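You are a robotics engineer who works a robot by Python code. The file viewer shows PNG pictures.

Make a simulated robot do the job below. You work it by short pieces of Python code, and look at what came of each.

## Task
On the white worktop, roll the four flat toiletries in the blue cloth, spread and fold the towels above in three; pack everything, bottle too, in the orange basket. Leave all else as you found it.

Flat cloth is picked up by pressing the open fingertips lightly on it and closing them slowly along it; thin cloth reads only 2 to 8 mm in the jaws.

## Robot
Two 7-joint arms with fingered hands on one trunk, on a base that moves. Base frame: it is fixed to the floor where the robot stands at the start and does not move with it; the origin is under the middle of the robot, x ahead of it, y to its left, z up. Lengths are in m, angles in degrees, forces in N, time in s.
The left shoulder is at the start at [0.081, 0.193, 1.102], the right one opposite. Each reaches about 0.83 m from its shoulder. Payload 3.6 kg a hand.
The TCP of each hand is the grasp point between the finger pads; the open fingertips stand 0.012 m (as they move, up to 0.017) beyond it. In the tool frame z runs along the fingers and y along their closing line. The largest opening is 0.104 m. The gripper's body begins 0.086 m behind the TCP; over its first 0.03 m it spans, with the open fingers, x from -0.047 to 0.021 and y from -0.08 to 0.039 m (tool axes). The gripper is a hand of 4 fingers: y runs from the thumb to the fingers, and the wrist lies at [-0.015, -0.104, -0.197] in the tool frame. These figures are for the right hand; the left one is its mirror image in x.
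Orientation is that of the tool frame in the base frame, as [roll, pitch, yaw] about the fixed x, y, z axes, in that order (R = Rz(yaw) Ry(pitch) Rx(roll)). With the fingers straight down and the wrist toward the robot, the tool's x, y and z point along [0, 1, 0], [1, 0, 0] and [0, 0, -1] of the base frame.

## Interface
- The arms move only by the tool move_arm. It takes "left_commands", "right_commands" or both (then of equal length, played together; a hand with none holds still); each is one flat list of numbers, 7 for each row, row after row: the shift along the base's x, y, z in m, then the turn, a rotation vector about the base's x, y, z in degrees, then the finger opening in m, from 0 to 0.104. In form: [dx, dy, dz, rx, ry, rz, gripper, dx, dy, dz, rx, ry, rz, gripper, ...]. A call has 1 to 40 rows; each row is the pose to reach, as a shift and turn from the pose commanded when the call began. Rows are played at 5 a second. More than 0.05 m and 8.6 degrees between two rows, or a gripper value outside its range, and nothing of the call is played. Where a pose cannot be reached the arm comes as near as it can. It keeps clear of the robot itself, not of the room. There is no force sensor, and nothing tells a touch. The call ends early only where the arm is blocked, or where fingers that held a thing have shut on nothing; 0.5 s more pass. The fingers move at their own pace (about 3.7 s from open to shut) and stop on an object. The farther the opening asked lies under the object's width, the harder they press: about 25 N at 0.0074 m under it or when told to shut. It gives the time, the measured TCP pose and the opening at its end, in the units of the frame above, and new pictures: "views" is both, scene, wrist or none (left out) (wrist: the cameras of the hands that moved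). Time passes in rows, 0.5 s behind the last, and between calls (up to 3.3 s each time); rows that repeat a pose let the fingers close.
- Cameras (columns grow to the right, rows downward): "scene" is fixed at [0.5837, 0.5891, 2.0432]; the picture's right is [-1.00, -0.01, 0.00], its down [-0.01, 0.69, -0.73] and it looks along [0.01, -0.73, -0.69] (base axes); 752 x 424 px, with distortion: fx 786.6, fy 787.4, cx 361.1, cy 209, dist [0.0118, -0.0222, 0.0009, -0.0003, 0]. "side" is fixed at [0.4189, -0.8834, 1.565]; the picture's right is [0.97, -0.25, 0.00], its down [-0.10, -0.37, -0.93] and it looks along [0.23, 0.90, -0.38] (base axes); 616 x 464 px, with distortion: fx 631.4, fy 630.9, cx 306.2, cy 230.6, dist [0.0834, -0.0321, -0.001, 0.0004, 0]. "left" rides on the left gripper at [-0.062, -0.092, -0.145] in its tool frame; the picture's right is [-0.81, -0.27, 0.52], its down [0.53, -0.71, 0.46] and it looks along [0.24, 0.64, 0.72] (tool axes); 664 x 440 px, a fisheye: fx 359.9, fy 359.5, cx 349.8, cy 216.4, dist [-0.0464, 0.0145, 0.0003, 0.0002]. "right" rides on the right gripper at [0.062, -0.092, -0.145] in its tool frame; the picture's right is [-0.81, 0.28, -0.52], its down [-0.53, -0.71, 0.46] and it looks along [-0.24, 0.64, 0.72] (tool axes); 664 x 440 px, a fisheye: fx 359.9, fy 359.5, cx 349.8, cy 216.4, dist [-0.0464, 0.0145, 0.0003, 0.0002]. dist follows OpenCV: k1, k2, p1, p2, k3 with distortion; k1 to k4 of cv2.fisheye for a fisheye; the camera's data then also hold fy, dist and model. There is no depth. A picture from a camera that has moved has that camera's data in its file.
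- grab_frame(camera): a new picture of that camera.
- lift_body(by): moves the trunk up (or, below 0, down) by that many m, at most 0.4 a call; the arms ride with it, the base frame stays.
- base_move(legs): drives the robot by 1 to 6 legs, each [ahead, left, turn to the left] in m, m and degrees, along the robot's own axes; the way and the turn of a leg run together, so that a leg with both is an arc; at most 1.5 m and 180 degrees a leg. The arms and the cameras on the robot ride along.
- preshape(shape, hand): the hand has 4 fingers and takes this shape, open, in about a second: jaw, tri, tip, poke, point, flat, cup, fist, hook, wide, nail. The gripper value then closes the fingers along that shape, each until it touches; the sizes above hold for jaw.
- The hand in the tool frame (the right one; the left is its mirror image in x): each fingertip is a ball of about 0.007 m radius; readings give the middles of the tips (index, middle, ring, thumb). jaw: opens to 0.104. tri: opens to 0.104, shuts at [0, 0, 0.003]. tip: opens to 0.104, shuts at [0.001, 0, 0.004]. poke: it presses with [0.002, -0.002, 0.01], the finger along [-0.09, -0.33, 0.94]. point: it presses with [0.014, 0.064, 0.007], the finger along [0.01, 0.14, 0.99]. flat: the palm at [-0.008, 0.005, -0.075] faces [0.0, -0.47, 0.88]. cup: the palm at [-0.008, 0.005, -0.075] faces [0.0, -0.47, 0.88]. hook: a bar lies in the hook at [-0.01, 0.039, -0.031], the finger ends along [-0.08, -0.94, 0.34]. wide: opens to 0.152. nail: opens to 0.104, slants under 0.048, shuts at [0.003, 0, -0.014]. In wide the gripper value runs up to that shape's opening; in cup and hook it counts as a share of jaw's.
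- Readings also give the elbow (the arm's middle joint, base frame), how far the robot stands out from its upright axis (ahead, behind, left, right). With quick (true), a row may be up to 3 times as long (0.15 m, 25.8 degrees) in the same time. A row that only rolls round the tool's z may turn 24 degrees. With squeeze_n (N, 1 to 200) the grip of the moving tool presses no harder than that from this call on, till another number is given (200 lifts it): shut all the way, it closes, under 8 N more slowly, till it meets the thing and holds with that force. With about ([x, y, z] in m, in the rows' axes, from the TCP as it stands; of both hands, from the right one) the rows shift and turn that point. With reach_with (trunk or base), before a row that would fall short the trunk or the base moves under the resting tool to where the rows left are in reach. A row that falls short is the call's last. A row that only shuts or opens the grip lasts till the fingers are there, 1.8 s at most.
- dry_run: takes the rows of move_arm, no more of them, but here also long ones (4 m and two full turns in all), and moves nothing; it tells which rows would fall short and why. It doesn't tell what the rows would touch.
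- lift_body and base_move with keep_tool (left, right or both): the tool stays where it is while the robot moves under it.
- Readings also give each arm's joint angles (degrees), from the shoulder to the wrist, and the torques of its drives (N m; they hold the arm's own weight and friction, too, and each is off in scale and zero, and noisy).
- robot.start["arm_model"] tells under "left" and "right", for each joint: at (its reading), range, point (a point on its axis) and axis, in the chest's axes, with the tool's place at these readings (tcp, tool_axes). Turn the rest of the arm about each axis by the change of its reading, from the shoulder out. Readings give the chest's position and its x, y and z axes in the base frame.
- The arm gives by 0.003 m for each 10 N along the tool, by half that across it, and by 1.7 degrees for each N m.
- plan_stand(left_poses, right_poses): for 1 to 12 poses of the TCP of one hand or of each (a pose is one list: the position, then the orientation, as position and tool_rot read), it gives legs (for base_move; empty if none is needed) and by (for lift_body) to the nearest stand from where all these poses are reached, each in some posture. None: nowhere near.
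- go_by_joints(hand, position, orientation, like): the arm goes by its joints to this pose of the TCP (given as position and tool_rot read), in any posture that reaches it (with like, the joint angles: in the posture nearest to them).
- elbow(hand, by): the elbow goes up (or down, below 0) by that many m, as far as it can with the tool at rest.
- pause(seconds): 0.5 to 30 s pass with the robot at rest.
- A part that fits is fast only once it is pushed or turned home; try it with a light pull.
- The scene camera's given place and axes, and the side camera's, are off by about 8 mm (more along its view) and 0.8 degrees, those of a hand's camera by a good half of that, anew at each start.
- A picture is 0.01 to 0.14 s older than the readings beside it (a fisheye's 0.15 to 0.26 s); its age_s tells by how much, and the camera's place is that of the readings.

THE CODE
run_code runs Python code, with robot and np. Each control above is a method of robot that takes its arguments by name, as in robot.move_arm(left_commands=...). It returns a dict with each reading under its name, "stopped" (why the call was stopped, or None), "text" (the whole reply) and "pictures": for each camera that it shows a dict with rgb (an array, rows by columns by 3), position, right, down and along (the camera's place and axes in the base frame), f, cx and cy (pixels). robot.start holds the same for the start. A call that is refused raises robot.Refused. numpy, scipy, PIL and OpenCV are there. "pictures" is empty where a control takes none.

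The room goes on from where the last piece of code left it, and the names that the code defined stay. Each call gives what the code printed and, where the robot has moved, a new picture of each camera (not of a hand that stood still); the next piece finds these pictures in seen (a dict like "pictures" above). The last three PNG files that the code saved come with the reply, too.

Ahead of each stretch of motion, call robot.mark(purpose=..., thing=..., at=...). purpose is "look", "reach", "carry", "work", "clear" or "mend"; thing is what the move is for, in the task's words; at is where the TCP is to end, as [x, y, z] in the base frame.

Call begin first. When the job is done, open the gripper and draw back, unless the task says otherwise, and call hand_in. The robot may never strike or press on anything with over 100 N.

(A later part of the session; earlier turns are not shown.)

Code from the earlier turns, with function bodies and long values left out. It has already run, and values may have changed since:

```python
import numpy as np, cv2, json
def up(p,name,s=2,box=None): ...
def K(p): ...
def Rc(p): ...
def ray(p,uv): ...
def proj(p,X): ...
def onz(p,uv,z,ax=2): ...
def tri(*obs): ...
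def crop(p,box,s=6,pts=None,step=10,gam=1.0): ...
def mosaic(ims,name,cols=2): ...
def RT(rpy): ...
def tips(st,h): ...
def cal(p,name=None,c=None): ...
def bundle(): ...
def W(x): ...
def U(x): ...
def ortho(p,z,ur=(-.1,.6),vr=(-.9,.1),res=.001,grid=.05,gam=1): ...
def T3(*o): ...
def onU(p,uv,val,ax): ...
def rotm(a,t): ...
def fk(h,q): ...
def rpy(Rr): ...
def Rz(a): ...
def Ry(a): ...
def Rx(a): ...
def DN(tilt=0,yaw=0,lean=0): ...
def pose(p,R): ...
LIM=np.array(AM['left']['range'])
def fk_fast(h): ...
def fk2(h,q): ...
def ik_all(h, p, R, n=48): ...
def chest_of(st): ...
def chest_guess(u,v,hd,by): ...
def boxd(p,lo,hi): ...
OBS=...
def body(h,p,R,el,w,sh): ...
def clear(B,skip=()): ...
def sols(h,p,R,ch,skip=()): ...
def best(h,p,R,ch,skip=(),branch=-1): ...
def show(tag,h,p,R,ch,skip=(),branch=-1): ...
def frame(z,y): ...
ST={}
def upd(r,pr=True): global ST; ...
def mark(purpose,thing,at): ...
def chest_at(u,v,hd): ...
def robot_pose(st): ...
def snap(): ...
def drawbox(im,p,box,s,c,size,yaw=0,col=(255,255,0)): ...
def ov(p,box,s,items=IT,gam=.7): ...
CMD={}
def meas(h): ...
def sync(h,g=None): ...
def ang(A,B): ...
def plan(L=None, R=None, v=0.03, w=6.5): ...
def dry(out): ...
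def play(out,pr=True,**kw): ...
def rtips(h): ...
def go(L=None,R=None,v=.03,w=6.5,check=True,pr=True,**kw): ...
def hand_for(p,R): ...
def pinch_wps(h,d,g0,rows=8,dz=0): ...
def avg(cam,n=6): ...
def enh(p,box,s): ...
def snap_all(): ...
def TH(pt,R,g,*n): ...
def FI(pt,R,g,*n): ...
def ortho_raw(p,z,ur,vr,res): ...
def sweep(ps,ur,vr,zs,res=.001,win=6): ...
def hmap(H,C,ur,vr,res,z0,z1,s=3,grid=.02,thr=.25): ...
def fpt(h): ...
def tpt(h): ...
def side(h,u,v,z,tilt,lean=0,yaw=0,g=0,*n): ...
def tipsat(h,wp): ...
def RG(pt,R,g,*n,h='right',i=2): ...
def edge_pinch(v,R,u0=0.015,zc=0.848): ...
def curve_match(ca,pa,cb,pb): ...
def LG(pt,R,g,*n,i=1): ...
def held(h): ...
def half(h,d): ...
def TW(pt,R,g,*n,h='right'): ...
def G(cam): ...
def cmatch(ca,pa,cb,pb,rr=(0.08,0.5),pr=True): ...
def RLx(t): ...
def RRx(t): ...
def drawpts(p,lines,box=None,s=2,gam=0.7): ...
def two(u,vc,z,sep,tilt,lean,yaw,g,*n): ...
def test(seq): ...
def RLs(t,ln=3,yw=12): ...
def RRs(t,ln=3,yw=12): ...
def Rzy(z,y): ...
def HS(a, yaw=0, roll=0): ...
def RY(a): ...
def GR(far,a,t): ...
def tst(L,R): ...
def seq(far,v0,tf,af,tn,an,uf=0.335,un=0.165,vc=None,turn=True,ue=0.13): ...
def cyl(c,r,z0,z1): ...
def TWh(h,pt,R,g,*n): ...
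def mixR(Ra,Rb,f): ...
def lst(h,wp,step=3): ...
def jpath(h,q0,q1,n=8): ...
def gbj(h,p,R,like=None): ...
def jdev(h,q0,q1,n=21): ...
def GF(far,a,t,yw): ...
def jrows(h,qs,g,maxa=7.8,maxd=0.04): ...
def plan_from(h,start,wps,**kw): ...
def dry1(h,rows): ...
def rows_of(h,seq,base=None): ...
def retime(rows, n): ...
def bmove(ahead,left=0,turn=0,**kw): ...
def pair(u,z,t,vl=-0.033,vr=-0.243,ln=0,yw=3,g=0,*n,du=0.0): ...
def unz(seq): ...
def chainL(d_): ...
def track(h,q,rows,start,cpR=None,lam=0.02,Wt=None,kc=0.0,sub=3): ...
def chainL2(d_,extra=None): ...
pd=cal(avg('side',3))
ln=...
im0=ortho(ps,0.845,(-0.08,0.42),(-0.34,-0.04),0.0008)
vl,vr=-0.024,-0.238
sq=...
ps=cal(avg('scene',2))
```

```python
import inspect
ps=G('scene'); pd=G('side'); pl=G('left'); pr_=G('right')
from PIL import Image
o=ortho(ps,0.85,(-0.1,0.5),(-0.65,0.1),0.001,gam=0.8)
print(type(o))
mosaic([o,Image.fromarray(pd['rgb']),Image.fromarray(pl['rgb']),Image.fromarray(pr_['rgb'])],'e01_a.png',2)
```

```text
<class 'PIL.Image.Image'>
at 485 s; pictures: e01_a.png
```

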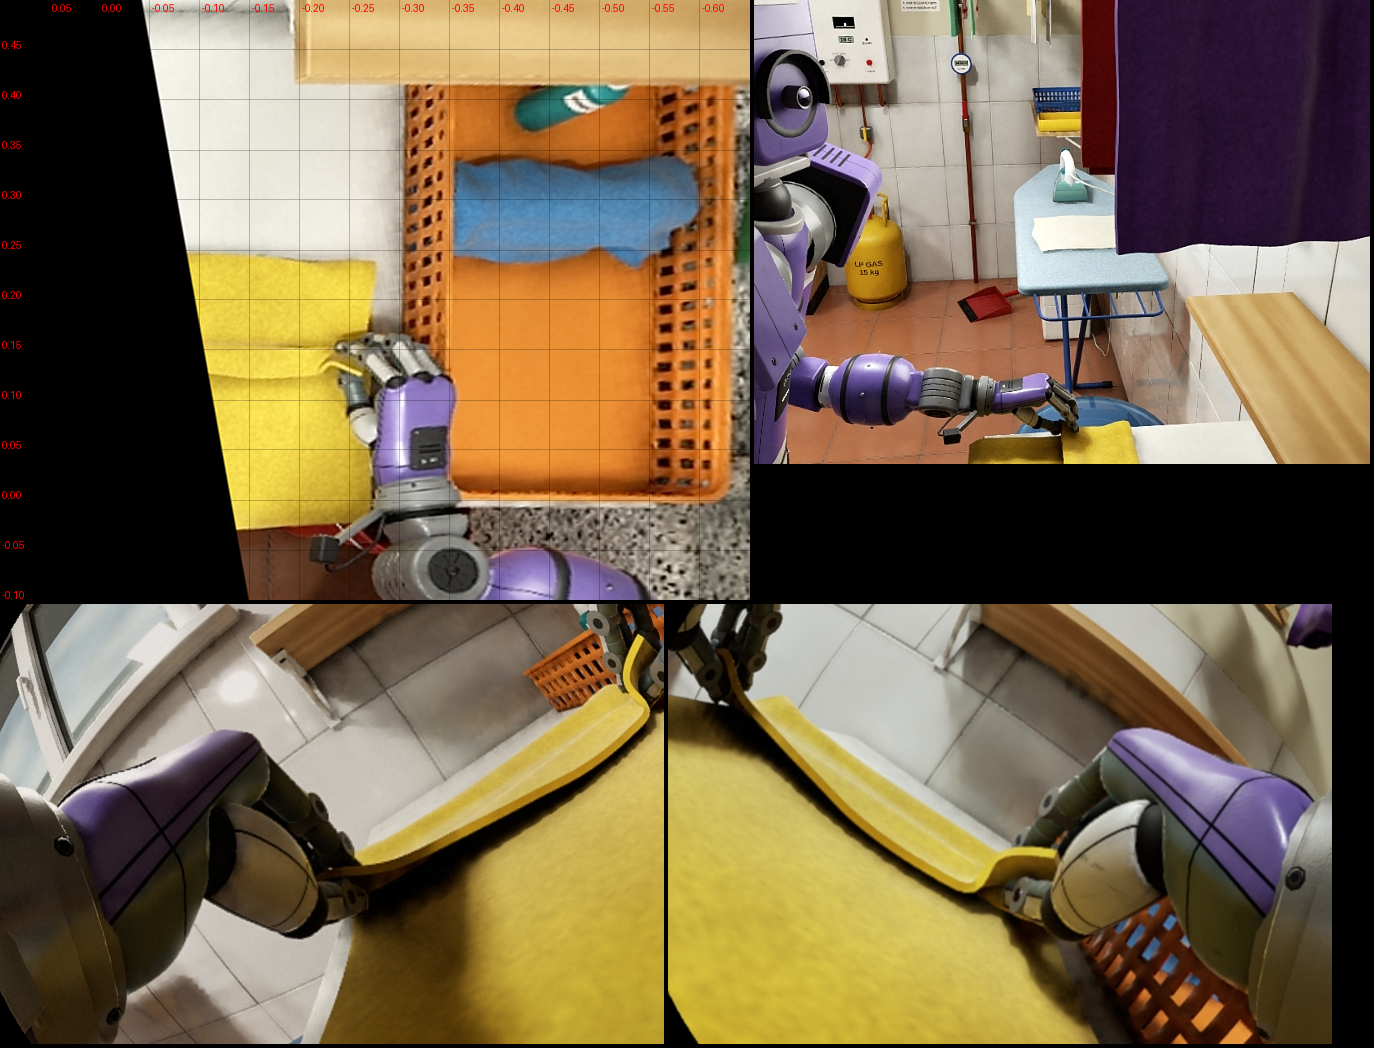

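```python
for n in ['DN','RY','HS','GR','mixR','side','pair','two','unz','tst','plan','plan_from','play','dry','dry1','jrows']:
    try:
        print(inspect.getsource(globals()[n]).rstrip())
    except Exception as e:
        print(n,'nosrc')
print(rtips('left').round(4),rtips('right').round(4),held('left'),held('right'))
print([k for k in ST.keys()])
```

```text
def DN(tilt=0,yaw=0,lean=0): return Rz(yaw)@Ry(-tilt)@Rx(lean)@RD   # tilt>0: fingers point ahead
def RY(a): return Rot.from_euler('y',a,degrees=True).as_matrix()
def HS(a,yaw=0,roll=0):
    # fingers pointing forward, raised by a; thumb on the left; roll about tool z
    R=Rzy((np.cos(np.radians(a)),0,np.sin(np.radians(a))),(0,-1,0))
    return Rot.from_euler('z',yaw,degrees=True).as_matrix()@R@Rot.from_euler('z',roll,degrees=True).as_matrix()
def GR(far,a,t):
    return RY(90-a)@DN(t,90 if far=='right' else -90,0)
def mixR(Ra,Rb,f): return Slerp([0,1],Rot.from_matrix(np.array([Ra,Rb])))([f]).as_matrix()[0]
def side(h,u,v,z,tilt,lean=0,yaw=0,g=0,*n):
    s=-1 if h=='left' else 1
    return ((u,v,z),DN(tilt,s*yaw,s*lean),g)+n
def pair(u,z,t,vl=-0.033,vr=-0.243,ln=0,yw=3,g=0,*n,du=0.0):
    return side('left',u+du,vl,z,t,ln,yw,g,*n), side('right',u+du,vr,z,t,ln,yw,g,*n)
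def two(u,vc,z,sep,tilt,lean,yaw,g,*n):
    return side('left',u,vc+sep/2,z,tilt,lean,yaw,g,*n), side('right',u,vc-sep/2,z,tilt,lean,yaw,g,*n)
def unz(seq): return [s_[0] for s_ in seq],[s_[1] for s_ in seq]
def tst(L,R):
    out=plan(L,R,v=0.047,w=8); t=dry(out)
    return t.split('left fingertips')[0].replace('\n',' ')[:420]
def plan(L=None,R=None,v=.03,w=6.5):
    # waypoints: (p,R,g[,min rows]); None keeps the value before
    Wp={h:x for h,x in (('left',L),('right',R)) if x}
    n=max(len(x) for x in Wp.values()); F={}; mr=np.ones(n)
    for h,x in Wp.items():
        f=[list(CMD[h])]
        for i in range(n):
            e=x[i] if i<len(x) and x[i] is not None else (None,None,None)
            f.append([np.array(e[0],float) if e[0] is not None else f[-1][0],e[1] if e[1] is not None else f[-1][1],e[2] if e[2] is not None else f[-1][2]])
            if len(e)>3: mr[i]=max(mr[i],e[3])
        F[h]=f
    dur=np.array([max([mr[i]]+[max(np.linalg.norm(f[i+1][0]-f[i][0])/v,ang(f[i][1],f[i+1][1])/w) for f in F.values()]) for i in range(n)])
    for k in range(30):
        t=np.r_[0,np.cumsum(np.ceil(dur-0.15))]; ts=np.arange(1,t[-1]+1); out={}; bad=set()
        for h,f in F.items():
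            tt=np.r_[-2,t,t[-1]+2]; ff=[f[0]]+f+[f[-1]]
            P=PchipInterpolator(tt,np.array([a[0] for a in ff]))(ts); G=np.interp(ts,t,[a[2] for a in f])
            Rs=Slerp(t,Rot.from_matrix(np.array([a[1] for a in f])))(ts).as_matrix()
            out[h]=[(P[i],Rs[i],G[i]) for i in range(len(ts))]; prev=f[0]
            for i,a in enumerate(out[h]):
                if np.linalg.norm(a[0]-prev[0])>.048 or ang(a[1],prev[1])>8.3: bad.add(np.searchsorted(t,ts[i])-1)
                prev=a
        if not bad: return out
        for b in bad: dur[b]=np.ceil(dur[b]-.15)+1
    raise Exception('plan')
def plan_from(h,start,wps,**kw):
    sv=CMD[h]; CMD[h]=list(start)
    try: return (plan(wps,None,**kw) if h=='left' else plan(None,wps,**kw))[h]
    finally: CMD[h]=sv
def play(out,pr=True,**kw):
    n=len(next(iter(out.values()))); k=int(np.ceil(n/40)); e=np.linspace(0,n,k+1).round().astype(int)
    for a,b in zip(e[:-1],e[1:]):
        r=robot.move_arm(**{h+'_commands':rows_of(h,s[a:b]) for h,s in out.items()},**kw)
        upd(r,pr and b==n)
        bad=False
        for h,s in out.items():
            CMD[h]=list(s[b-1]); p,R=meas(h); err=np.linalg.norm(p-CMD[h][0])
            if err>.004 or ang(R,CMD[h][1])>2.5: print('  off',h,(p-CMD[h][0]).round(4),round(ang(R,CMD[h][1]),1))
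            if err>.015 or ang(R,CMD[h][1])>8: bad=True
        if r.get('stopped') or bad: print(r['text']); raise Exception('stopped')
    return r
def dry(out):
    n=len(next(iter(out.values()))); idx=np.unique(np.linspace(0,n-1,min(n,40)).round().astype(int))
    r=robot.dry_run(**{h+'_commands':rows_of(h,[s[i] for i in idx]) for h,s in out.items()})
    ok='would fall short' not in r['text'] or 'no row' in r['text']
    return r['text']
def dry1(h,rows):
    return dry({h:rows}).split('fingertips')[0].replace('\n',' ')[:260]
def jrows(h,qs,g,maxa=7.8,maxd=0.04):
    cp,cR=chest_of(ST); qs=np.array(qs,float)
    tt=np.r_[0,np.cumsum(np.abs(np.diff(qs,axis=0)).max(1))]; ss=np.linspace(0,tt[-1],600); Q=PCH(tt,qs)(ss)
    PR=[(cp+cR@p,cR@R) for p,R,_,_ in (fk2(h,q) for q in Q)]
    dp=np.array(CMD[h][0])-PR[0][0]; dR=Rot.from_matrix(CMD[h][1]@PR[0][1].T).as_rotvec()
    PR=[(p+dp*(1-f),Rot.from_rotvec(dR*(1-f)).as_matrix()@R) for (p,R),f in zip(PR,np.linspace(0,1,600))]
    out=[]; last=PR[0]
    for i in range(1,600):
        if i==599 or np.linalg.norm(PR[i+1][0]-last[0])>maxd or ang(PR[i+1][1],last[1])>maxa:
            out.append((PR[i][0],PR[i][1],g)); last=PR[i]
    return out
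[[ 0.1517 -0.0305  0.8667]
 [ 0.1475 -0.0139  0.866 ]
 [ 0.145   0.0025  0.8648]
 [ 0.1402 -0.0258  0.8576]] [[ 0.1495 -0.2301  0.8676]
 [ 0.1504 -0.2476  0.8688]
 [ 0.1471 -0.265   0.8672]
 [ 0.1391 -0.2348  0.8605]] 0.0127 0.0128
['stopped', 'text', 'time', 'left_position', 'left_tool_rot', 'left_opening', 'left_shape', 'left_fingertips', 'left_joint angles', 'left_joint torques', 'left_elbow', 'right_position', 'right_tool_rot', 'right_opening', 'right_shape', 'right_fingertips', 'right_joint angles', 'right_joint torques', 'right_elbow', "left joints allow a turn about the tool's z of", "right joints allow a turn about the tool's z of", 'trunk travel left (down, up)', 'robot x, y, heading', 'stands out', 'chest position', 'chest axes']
at 485 s; pictures: none, as the robot has not moved
```

```python
print(LIM.tolist()); print(OBS if len(str(OBS))<2500 else str(OBS)[:2500])
def tp(u,z,t,g,*n,vl=-0.04,vr=-0.236,yw=4,ln=0,du=0.0):
    # thumb waypoints for both hands
    return (TWh('left',(u+du,vl,z),DN(t,-yw,-ln),g,*n), TWh('right',(u-du,vr,z),DN(t,yw,ln),g,*n))
rel=[tp(0.139,0.8585,45,0.024,4,vl=-0.026,vr=-0.235),
     tp(0.105,0.860,45,0.032,2,vl=-0.027,vr=-0.235),
     tp(0.04,0.872,48,0.04,vl=-0.034,yw=7),
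     tp(-0.044,0.872,52,0.04,yw=10)]
pin=[tp(-0.044,0.836,52,0.038,2,yw=10),tp(-0.022,0.828,52,0.03,2,yw=10),tp(-0.018,0.835,52,0.012,3,yw=10),tp(-0.017,0.842,52,0,3,yw=10)]
fold=[tp(-0.005,0.870,50,0,yw=10),tp(0.02,0.908,48,0,yw=9),tp(0.065,0.945,40,0,yw=7),tp(0.115,0.955,22,0,yw=5),tp(0.165,0.935,2,0),tp(0.20,0.90,-12,0),tp(0.215,0.872,-20,0)]
print(tst(*unz(rel))); print(tst(*unz(rel+pin+fold)))
```

```text
[[-66.0, 170.0], [-23.0, 147.0], [-147.0, 147.0], [2.0, 144.0], [-164.0, 164.0], [-115.0, 115.0], [-172.0, 172.0]]
{'shelf': ([0.327, -0.6, 1.094], [0.5, -0.036, 1.11]), 'table': ([0, -0.58, 0.81], [0.5, 0, 0.84]), 'basket': ([0.01, -0.57, 0.84], [0.455, -0.3, 0.905]), 'wall': ([0.495, -2, 0], [1, 2, 3]), 'sink': ([-0.5, -1.1, 0.6], [0.5, -0.55, 0.87]), 'yel': ([0.13, -0.115, 1.385], [0.375, -0.07, 1.6]), 'red': ([0.13, -0.305, 1.385], [0.375, -0.265, 1.6]), 'pur': ([0.13, -0.495, 1.385], [0.375, -0.455, 1.6]), 'bottle': ([0.37, -0.46, 0.84], [0.41, -0.42, 0.957])}
right hand would fall short: row 11 (row 11: the arm would meet the robot's body; short by 0.008 m and 1.0 degrees; no clear posture reaches the last pose from here; it does with the base 0.0 m ahead and 0.1 to the left; it does with the tool turned by [7.0, 11.0, 8.0] degrees about the base axes; with reach_with the robot looks for a place from which the rows are in reach) 
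right hand would fall short: row 11, 12 (row 11: the arm would meet the robot's body; short by 0.008 m and 1.0 degrees; another posture of the arm reaches the last pose; with reach_with the robot looks for a place from which the rows are in reach)
at 485 s; pictures: scene, side
```

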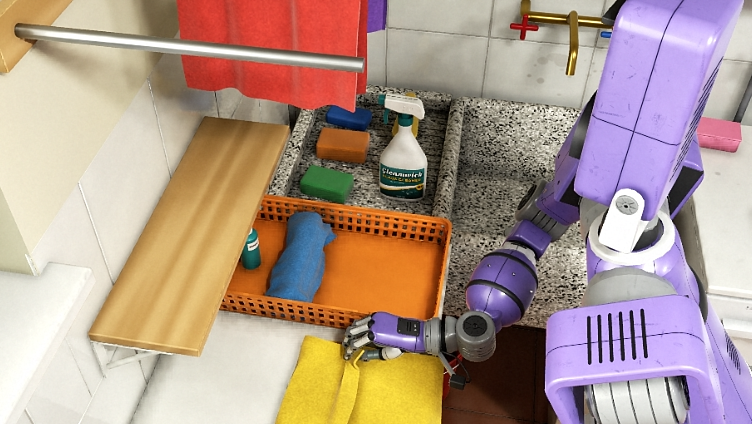

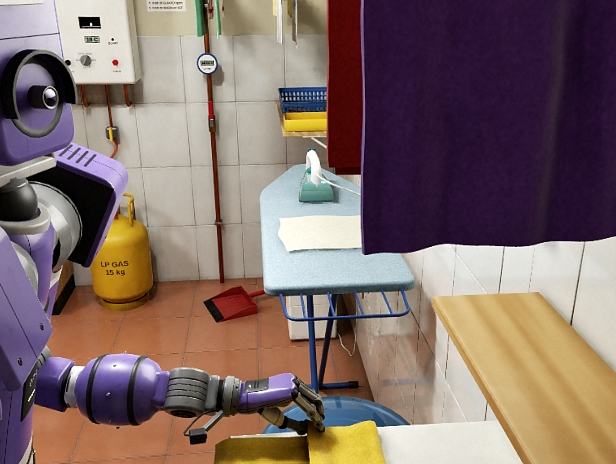

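```python
print(ST['stands out'], ST['trunk travel left (down, up)'])
def mk(yw,t0=52,ub=-0.043):
    rel=[tp(0.139,0.8585,45,0.024,4,vl=-0.026,vr=-0.235),
     tp(0.105,0.860,45,0.032,2,vl=-0.027,vr=-0.235),
     tp(0.04,0.872,48,0.04,vl=-0.034,yw=yw*0.7),
     tp(ub,0.868,t0,0.04,yw=yw)]
    pin=[tp(ub,0.836,t0,0.038,2,yw=yw),tp(-0.022,0.828,t0,0.03,2,yw=yw),tp(-0.018,0.835,t0,0.012,3,yw=yw),tp(-0.017,0.842,t0,0,3,yw=yw)]
    fold=[tp(-0.005,0.870,50,0,yw=yw),tp(0.02,0.908,48,0,yw=yw*.8),tp(0.065,0.945,40,0,yw=yw*.5),tp(0.115,0.955,22,0,yw=5),tp(0.165,0.935,2,0),tp(0.20,0.90,-12,0),tp(0.215,0.872,-20,0)]
    return rel,pin,fold
for yw,t0 in ((14,52),(18,52),(14,45),(14,60),(22,52)):
    rel,pin,fold=mk(yw,t0); print(yw,t0,tst(*unz(rel+pin+fold))[:200])
```

```text
[0.45, 0.26, 0.28, 0.43] [-0.484, 0.053]
14 52 every row is in reach 
18 52 every row is in reach 
14 45 every row is in reach 
14 60 every row is in reach 
22 52 every row is in reach
at 485 s; pictures: scene, side
```

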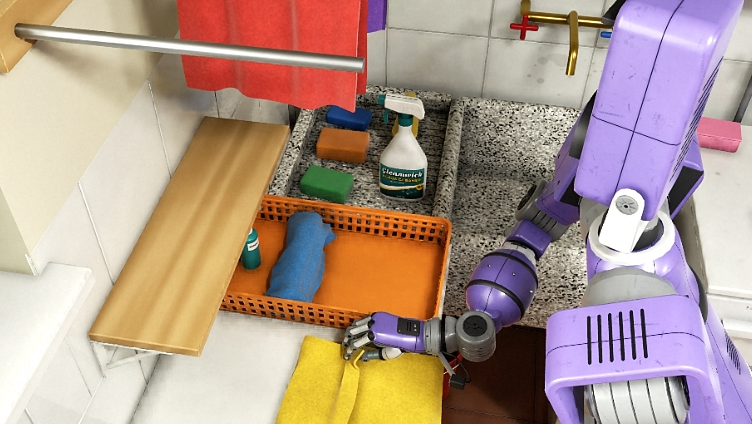

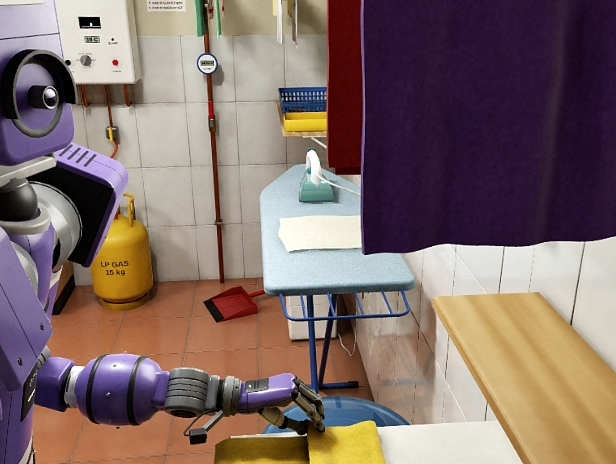

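```python
rel,pin,fold=mk(14,55)
out=plan(*unz(rel+pin))
ch=chest_of(ST)
for h in ('left','right'):
    Q=track(h,ST[h+'_joint angles'],out[h],CMD[h])
    for q in Q[::5]:
        p,R,pts,ax=fk2(h,q); print(h,np.round(q).astype(int),(ch[0]+ch[1]@pts[3]).round(2),(ch[0]+ch[1]@pts[5]).round(2))
```

```text
left [ -7   5  -8 115 -38  -9  39] [-0.35  0.05  0.97] [-0.07  0.    0.93]
left [-12   5  -8 120 -38 -10  39] [-0.38  0.05  0.98] [-0.09  0.    0.95]
left [-37  -3   0 125 -38  24  34] [-0.48  0.01  1.06] [-0.22  0.02  0.93]
left [-32  -5   3 113 -36  35  30] [-0.46  0.    1.04] [-0.22  0.02  0.88]
left [-32  -5   4 113 -35  35  31] [-0.47  0.    1.04] [-0.23  0.03  0.88]
right [ 32  37 -72 112 -61 -65  96] [-0.18 -0.53  1.  ] [-0.07 -0.27  0.93]
right [ 30  38 -73 117 -62 -68  94] [-0.19 -0.53  1.  ] [-0.09 -0.26  0.94]
right [ 18  47 -85 124 -91 -73 104] [-0.25 -0.57  1.02] [-0.23 -0.3   0.93]
right [ 19  44 -86 111 -96 -74 114] [-0.25 -0.56  1.01] [-0.22 -0.3   0.88]
right [ 18  45 -86 112 -96 -74 114] [-0.25 -0.56  1.02] [-0.23 -0.3   0.88]
at 485 s; pictures: none, as the robot has not moved
```

```python
mark('clear','yellow towel',(0.12,-0.235,0.875))
go(*unz(rel[:2]),pr=False)
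mark('reach','yellow towel',(-0.03,-0.236,0.89))
go(*unz(rel[2:]))
ps=G('scene'); pd=G('side'); pl=G('left'); pr_=G('right')
mosaic([ortho(ps,0.85,(-0.1,0.35),(-0.4,0.05),0.0007,gam=0.8),crop(pd,(150,380,420,464),2.5),Image.fromarray(pl['rgb']),Image.fromarray(pr_['rgb'])],'e02_a.png',2)
```

```text
left joints allow a turn about the tool's z of : [290.0, 0.0]
right joints allow a turn about the tool's z of : [100.0, -300.0]
left joints allow a turn about the tool's z of : [110.0, -10.0]
right joints allow a turn about the tool's z of : [0.0, -100.0]
left [-0.0307 -0.0427  0.8928] z [ 0.79 -0.2  -0.57] y [ 0.56 -0.14  0.82] open 0.0389 q [-38, 13, -9, 123, 5, 27, -5] el [-0.48  0.1   1.07]
right [-0.0313 -0.2325  0.893 ] z [ 0.8   0.19 -0.57] y [0.56 0.14 0.82] open 0.0386 q [17, 47, -88, 122, -96, -75, 107] el [-0.25 -0.57  1.03]
at 489 s; pictures: scene, right, left, side, e02_a.png
```

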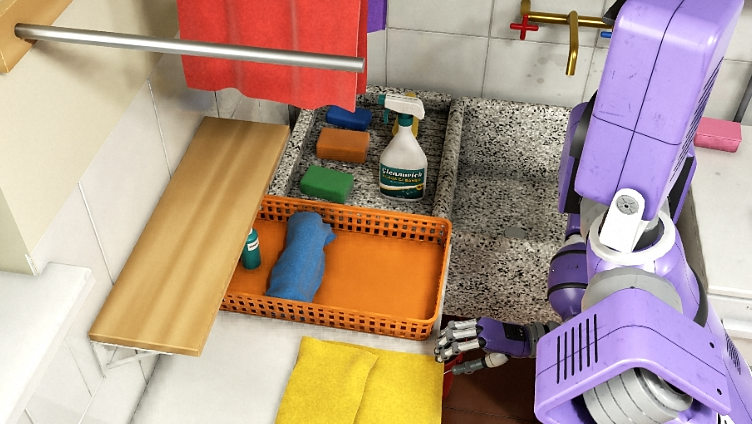

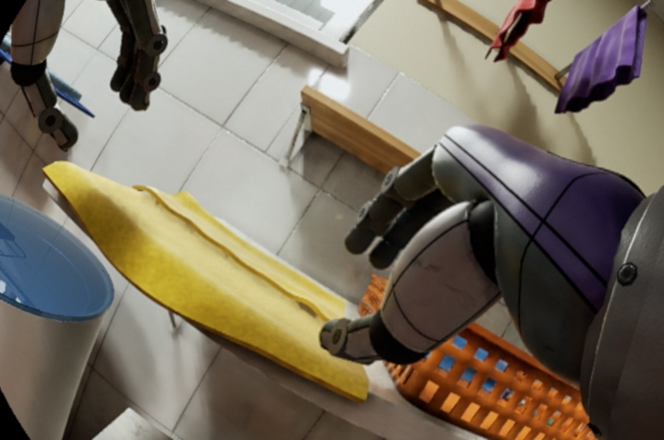

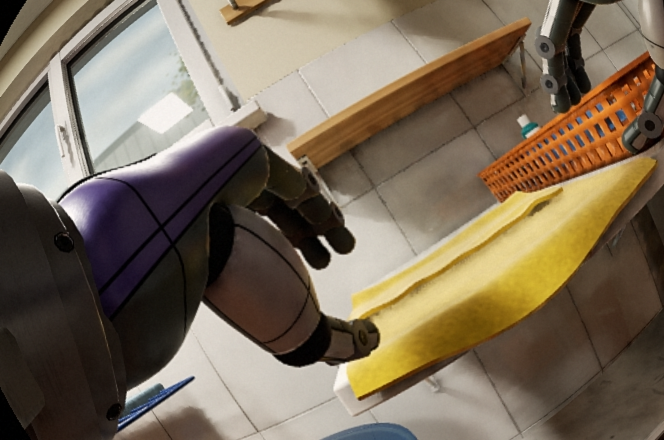

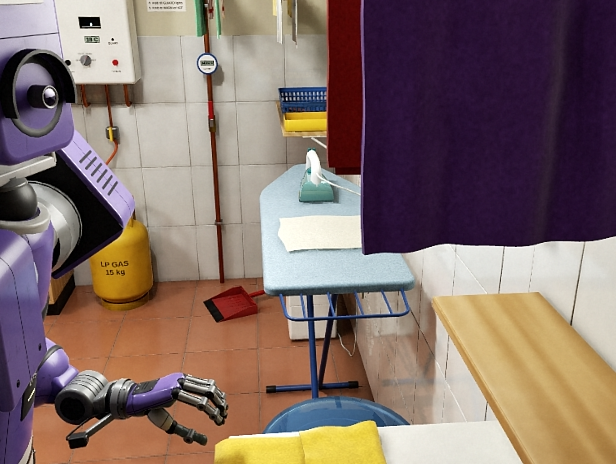

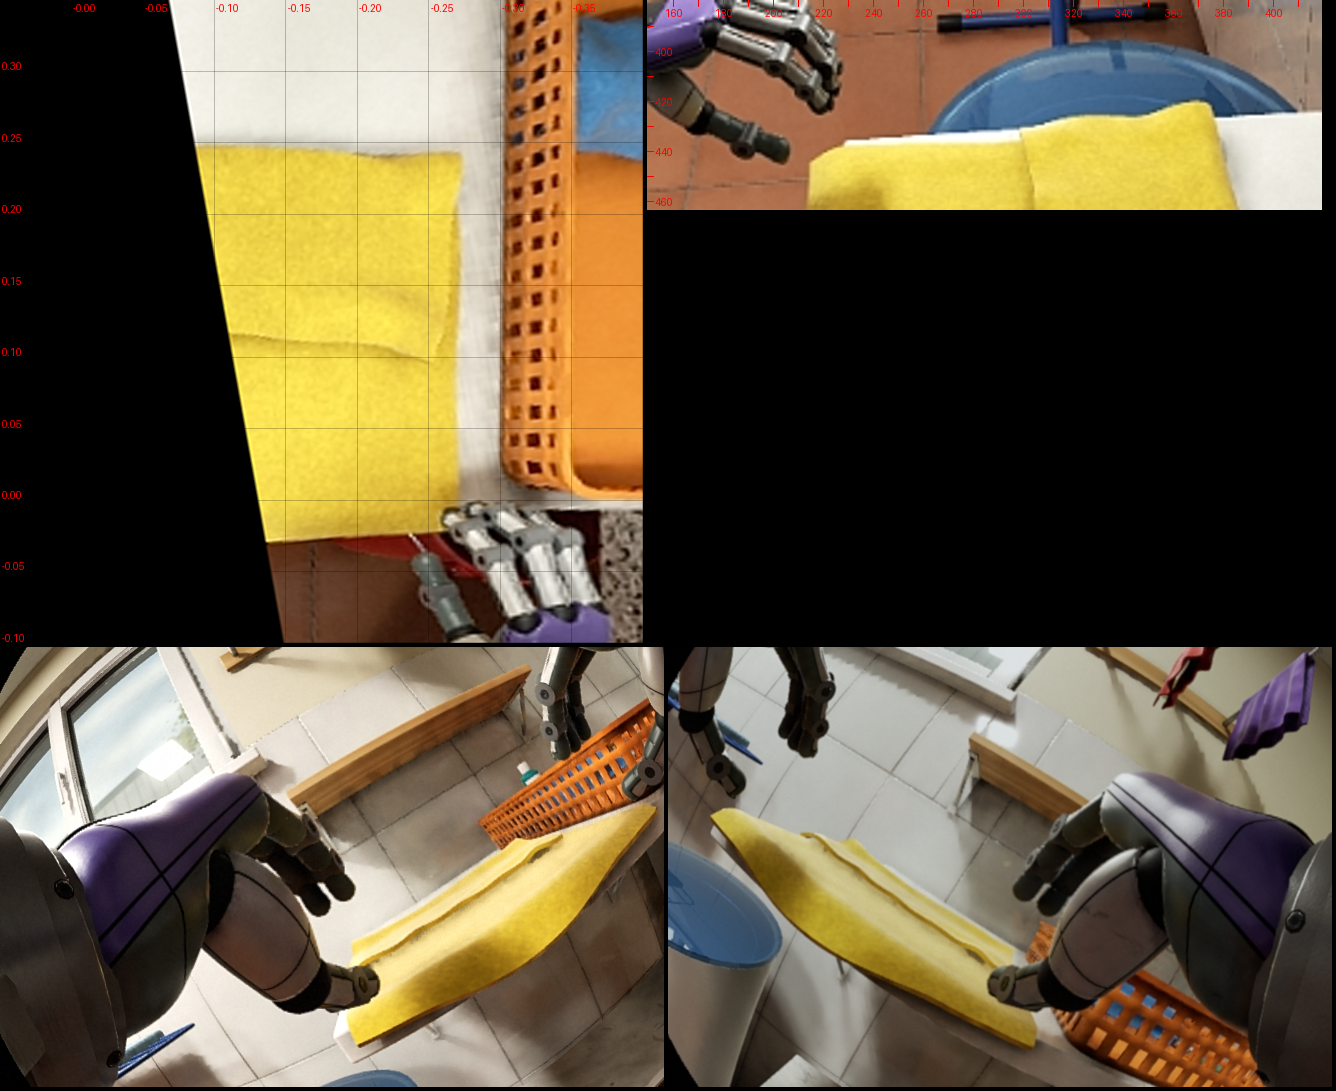

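```python
mosaic([crop(pl,(320,300,470,430),5,gam=0.7),crop(pr_,(30,140,150,280),5,gam=0.7),crop(pl,(560,130,664,270),5,gam=0.7),crop(pr_,(220,320,390,420),5,gam=0.7)],'e03_a.png',2)
```

```text
at 489 s; pictures: e03_a.png
```

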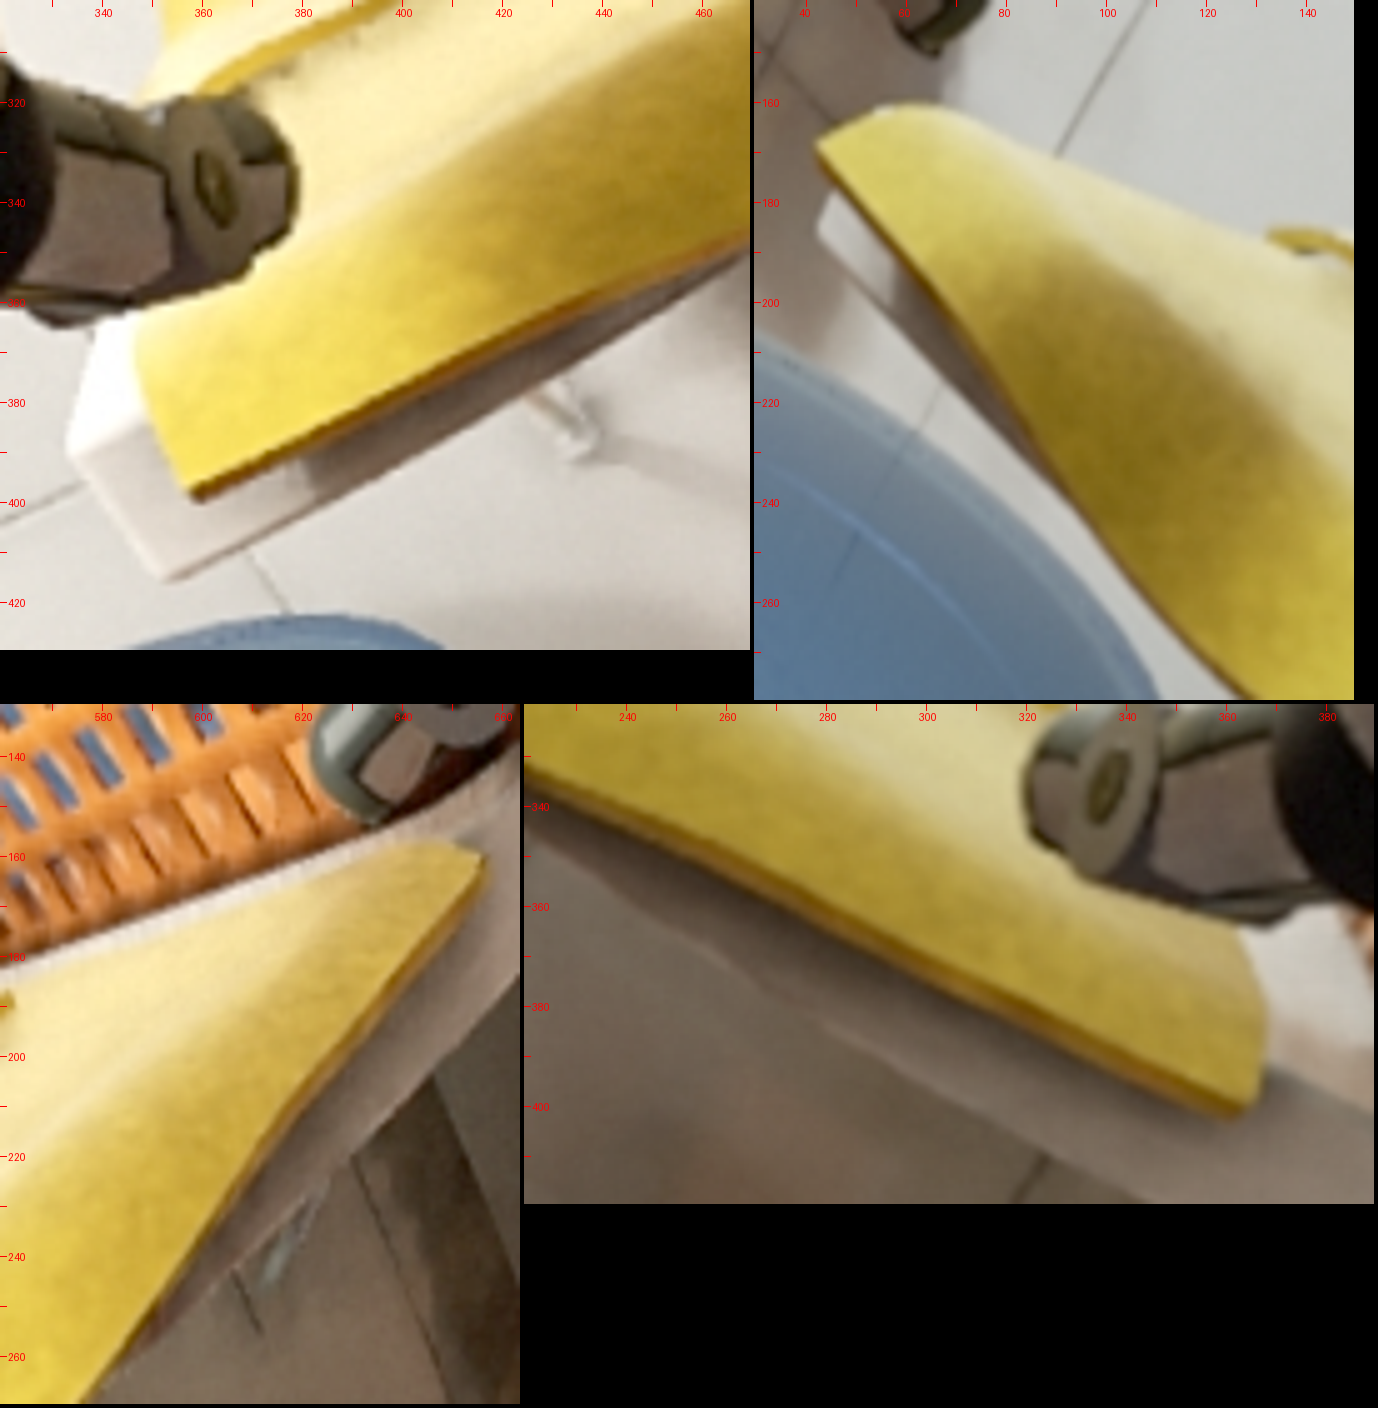

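```python
print('L corner',T3((pl,(358,398)),(pr_,(42,170))))
print('R corner',T3((pl,(656,161)),(pr_,(364,401))))
print('table corner top',T3((pl,(333,389)),(pr_,(46,178))), 'bottom',T3((pl,(354,415)),(pr_,(42,187))))
for uv in [(380,388),(400,378),(430,363),(460,350)]: print(uv,onU(pl,uv,-0.024,0).round(4),onU(pl,uv,-0.02,0).round(4))
for uv in [(340,391),(300,373),(260,355),(230,340)]: print(uv,onU(pr_,uv,-0.024,0).round(4),onU(pr_,uv,-0.02,0).round(4))
```

```text
L corner (array([-0.0288, -0.0165,  0.8354]), array([0.0006, 0.0006]))
R corner (array([-0.0163, -0.2752,  0.837 ]), array([0.0011, 0.0011]))
table corner top (array([-0.0038, -0.0002,  0.8319]), array([0.0076, 0.0076])) bottom (array([-0.0065, -0.0021,  0.8178]), array([0.0008, 0.0008]))
(380, 388) [-0.024  -0.0287  0.8334] [-0.02   -0.0279  0.8319]
(400, 378) [-0.024  -0.0408  0.8329] [-0.02   -0.0403  0.8314]
(430, 363) [-0.024  -0.0588  0.8315] [-0.02   -0.0587  0.83  ]
(460, 350) [-0.024  -0.0761  0.8285] [-0.02   -0.0764  0.8269]
(340, 391) [-0.024  -0.2579  0.8371] [-0.02   -0.2589  0.8358]
(300, 373) [-0.024  -0.2339  0.835 ] [-0.02   -0.2344  0.8336]
(260, 355) [-0.024  -0.2105  0.8318] [-0.02   -0.2105  0.8304]
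(230, 340) [-0.024  -0.1924  0.8295] [-0.02  -0.192  0.828]
at 489 s; pictures: none, as the robot has not moved
```

```python
yw=14;t0=55
pin=[tp(-0.042,0.836,t0,0.04,2,yw=yw),tp(-0.034,0.820,t0,0.04,2,yw=yw),tp(-0.016,0.820,t0,0.038,2,yw=yw),tp(-0.015,0.833,t0,0.018,3,yw=yw),tp(-0.0135,0.841,t0,0.006,3,yw=yw),tp(-0.011,0.846,t0,0,2,yw=yw),tp(-0.011,0.846,t0,0,2,yw=yw)]
mark('reach','yellow towel',(-0.007,-0.236,0.855))
go(*unz(pin),squeeze_n=18)
print(held('left'),held('right'),rtips('left').round(4),rtips('right').round(4))
```

```text
left joints allow a turn about the tool's z of : [240.0, -10.0]
right joints allow a turn about the tool's z of : [30.0, -250.0]
left [-0.0091 -0.0407  0.8543] z [ 0.79 -0.2  -0.58] y [ 0.56 -0.14  0.82] open 0.0 q [-31, 13, -9, 114, 5, 29, -4] el [-0.46  0.09  1.04]
right [-0.0105 -0.2357  0.8542] z [ 0.8   0.19 -0.58] y [0.56 0.14 0.82] open 0.0 q [18, 45, -86, 113, -96, -73, 114] el [-0.25 -0.56  1.02]
0.0157 0.0157 [[-0.0055 -0.0496  0.8548]
 [-0.0005 -0.032   0.8541]
 [-0.0016 -0.0143  0.8537]
 [-0.0128 -0.0406  0.8419]] [[-0.0057 -0.2273  0.855 ]
 [ 0.0016 -0.2449  0.8559]
 [-0.0041 -0.2624  0.8539]
 [-0.0123 -0.2361  0.8433]]
at 493 s; pictures: scene, right, left, side
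```

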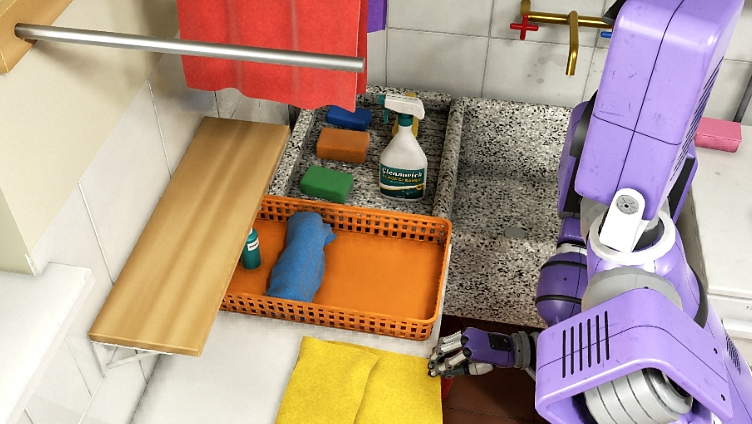

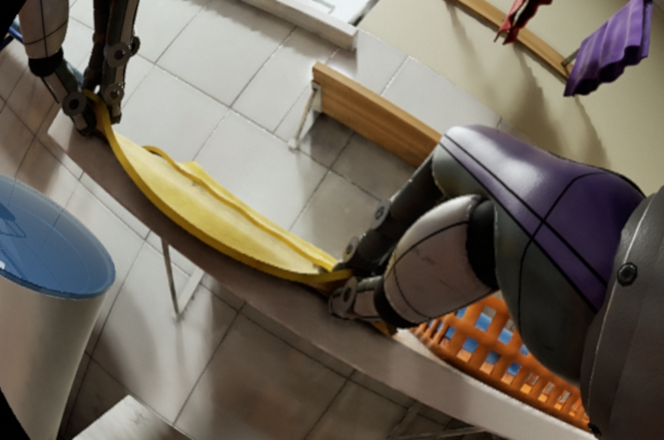

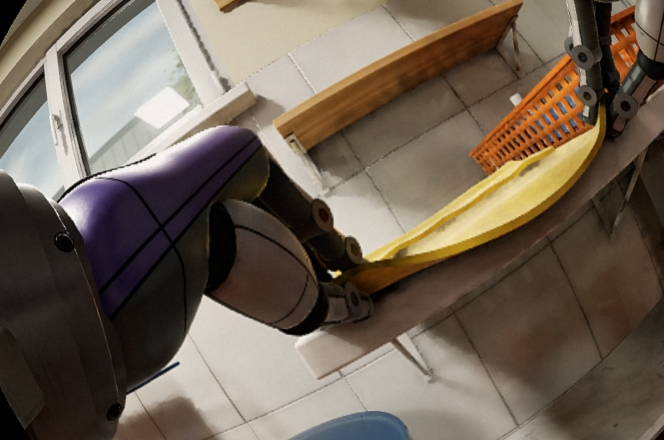

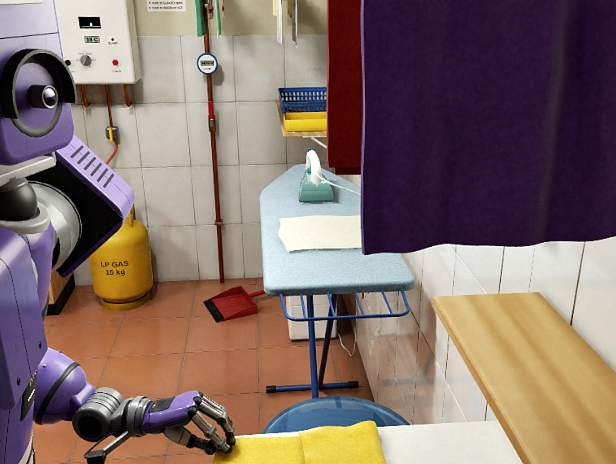

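```python
mark('work','yellow towel',(-0.14,-0.236,0.855))
r=bmove(-0.13)
print(meas('left')[0].round(4),meas('right')[0].round(4),held('left'),held('right'))
ps=G('scene'); pd=G('side'); pl=G('left'); pr_=G('right')
mosaic([ortho(ps,0.85,(-0.2,0.25),(-0.4,0.05),0.0007,gam=0.8),crop(pd,(100,380,370,464),2.5),Image.fromarray(pl['rgb']),Image.fromarray(pr_['rgb'])],'e04_a.png',2)
```

```text
left [-0.1414 -0.0393  0.8546] z [ 0.79 -0.2  -0.58] y [ 0.56 -0.14  0.82] open 0.0 q [-31, 13, -9, 114, 5, 29, -3] el [-0.59  0.09  1.04]
right [-0.1419 -0.234   0.854 ] z [ 0.8   0.19 -0.58] y [0.56 0.14 0.82] open 0.0 q [18, 45, -86, 112, -95, -73, 114] el [-0.38 -0.56  1.02]
base [-0.4239 -0.1681] -10.4
[-0.1414 -0.0393  0.8546] [-0.1419 -0.234   0.854 ] 0.0157 0.012
at 496 s; pictures: scene, right, left, side, e04_a.png
```

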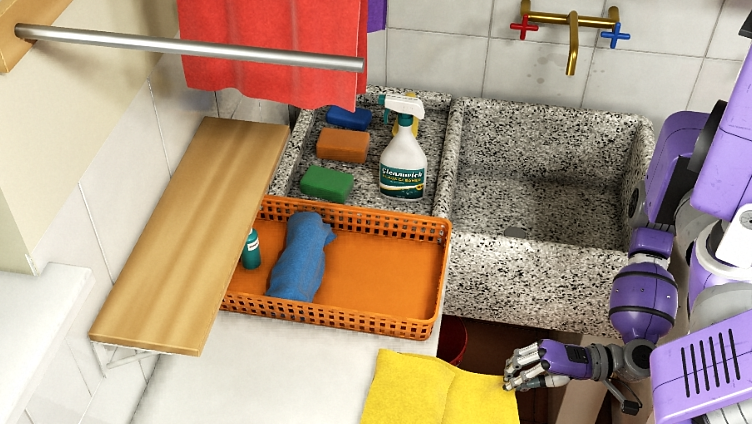

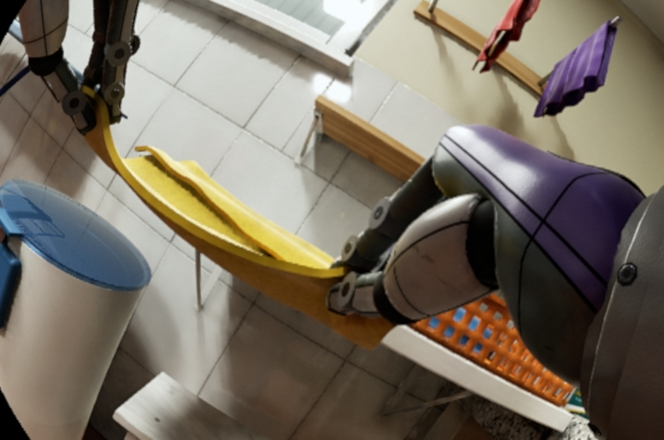

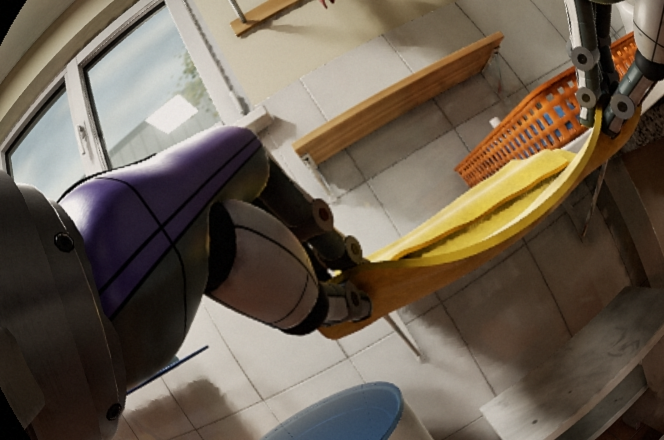

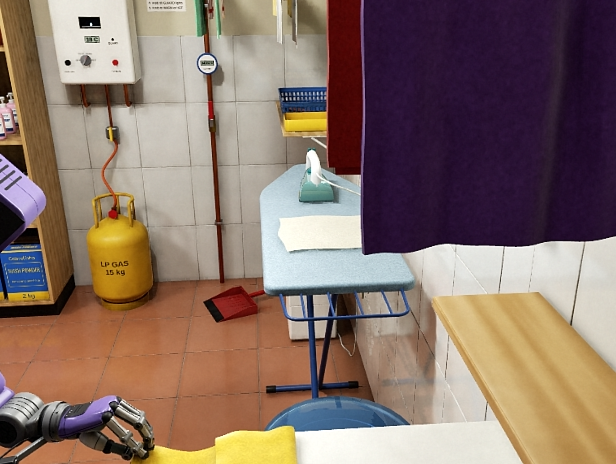

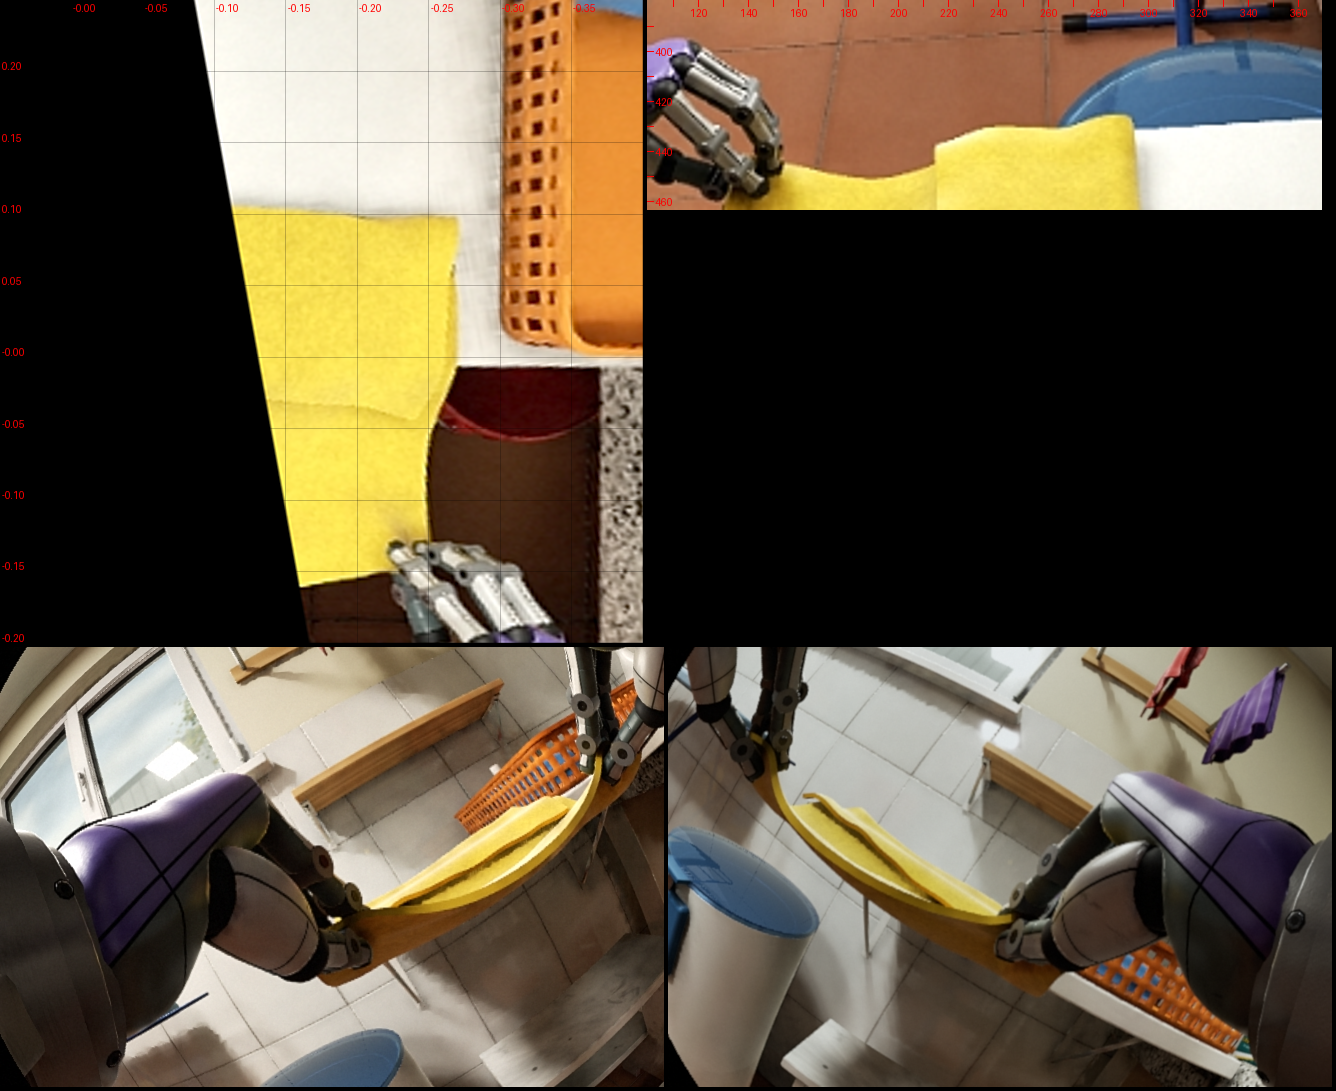

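```python
mosaic([crop(pl,(550,50,664,170),5,gam=0.6),crop(pr_,(300,220,420,350),5,gam=0.6),crop(pr_,(50,60,160,180),5,gam=0.6),crop(pl,(290,220,410,350),5,gam=0.6)],'e05_a.png',2)
print(rtips('right').round(4),rtips('left').round(4))
```

```text
[[-0.136  -0.2257  0.8563]
 [-0.1362 -0.2446  0.8524]
 [-0.1355 -0.2606  0.8537]
 [-0.1443 -0.2331  0.8448]] [[-0.1374 -0.0506  0.8555]
 [-0.1309 -0.0293  0.8552]
 [-0.1338 -0.0129  0.854 ]
 [-0.1446 -0.0393  0.8434]]
at 496 s; pictures: e05_a.png
```

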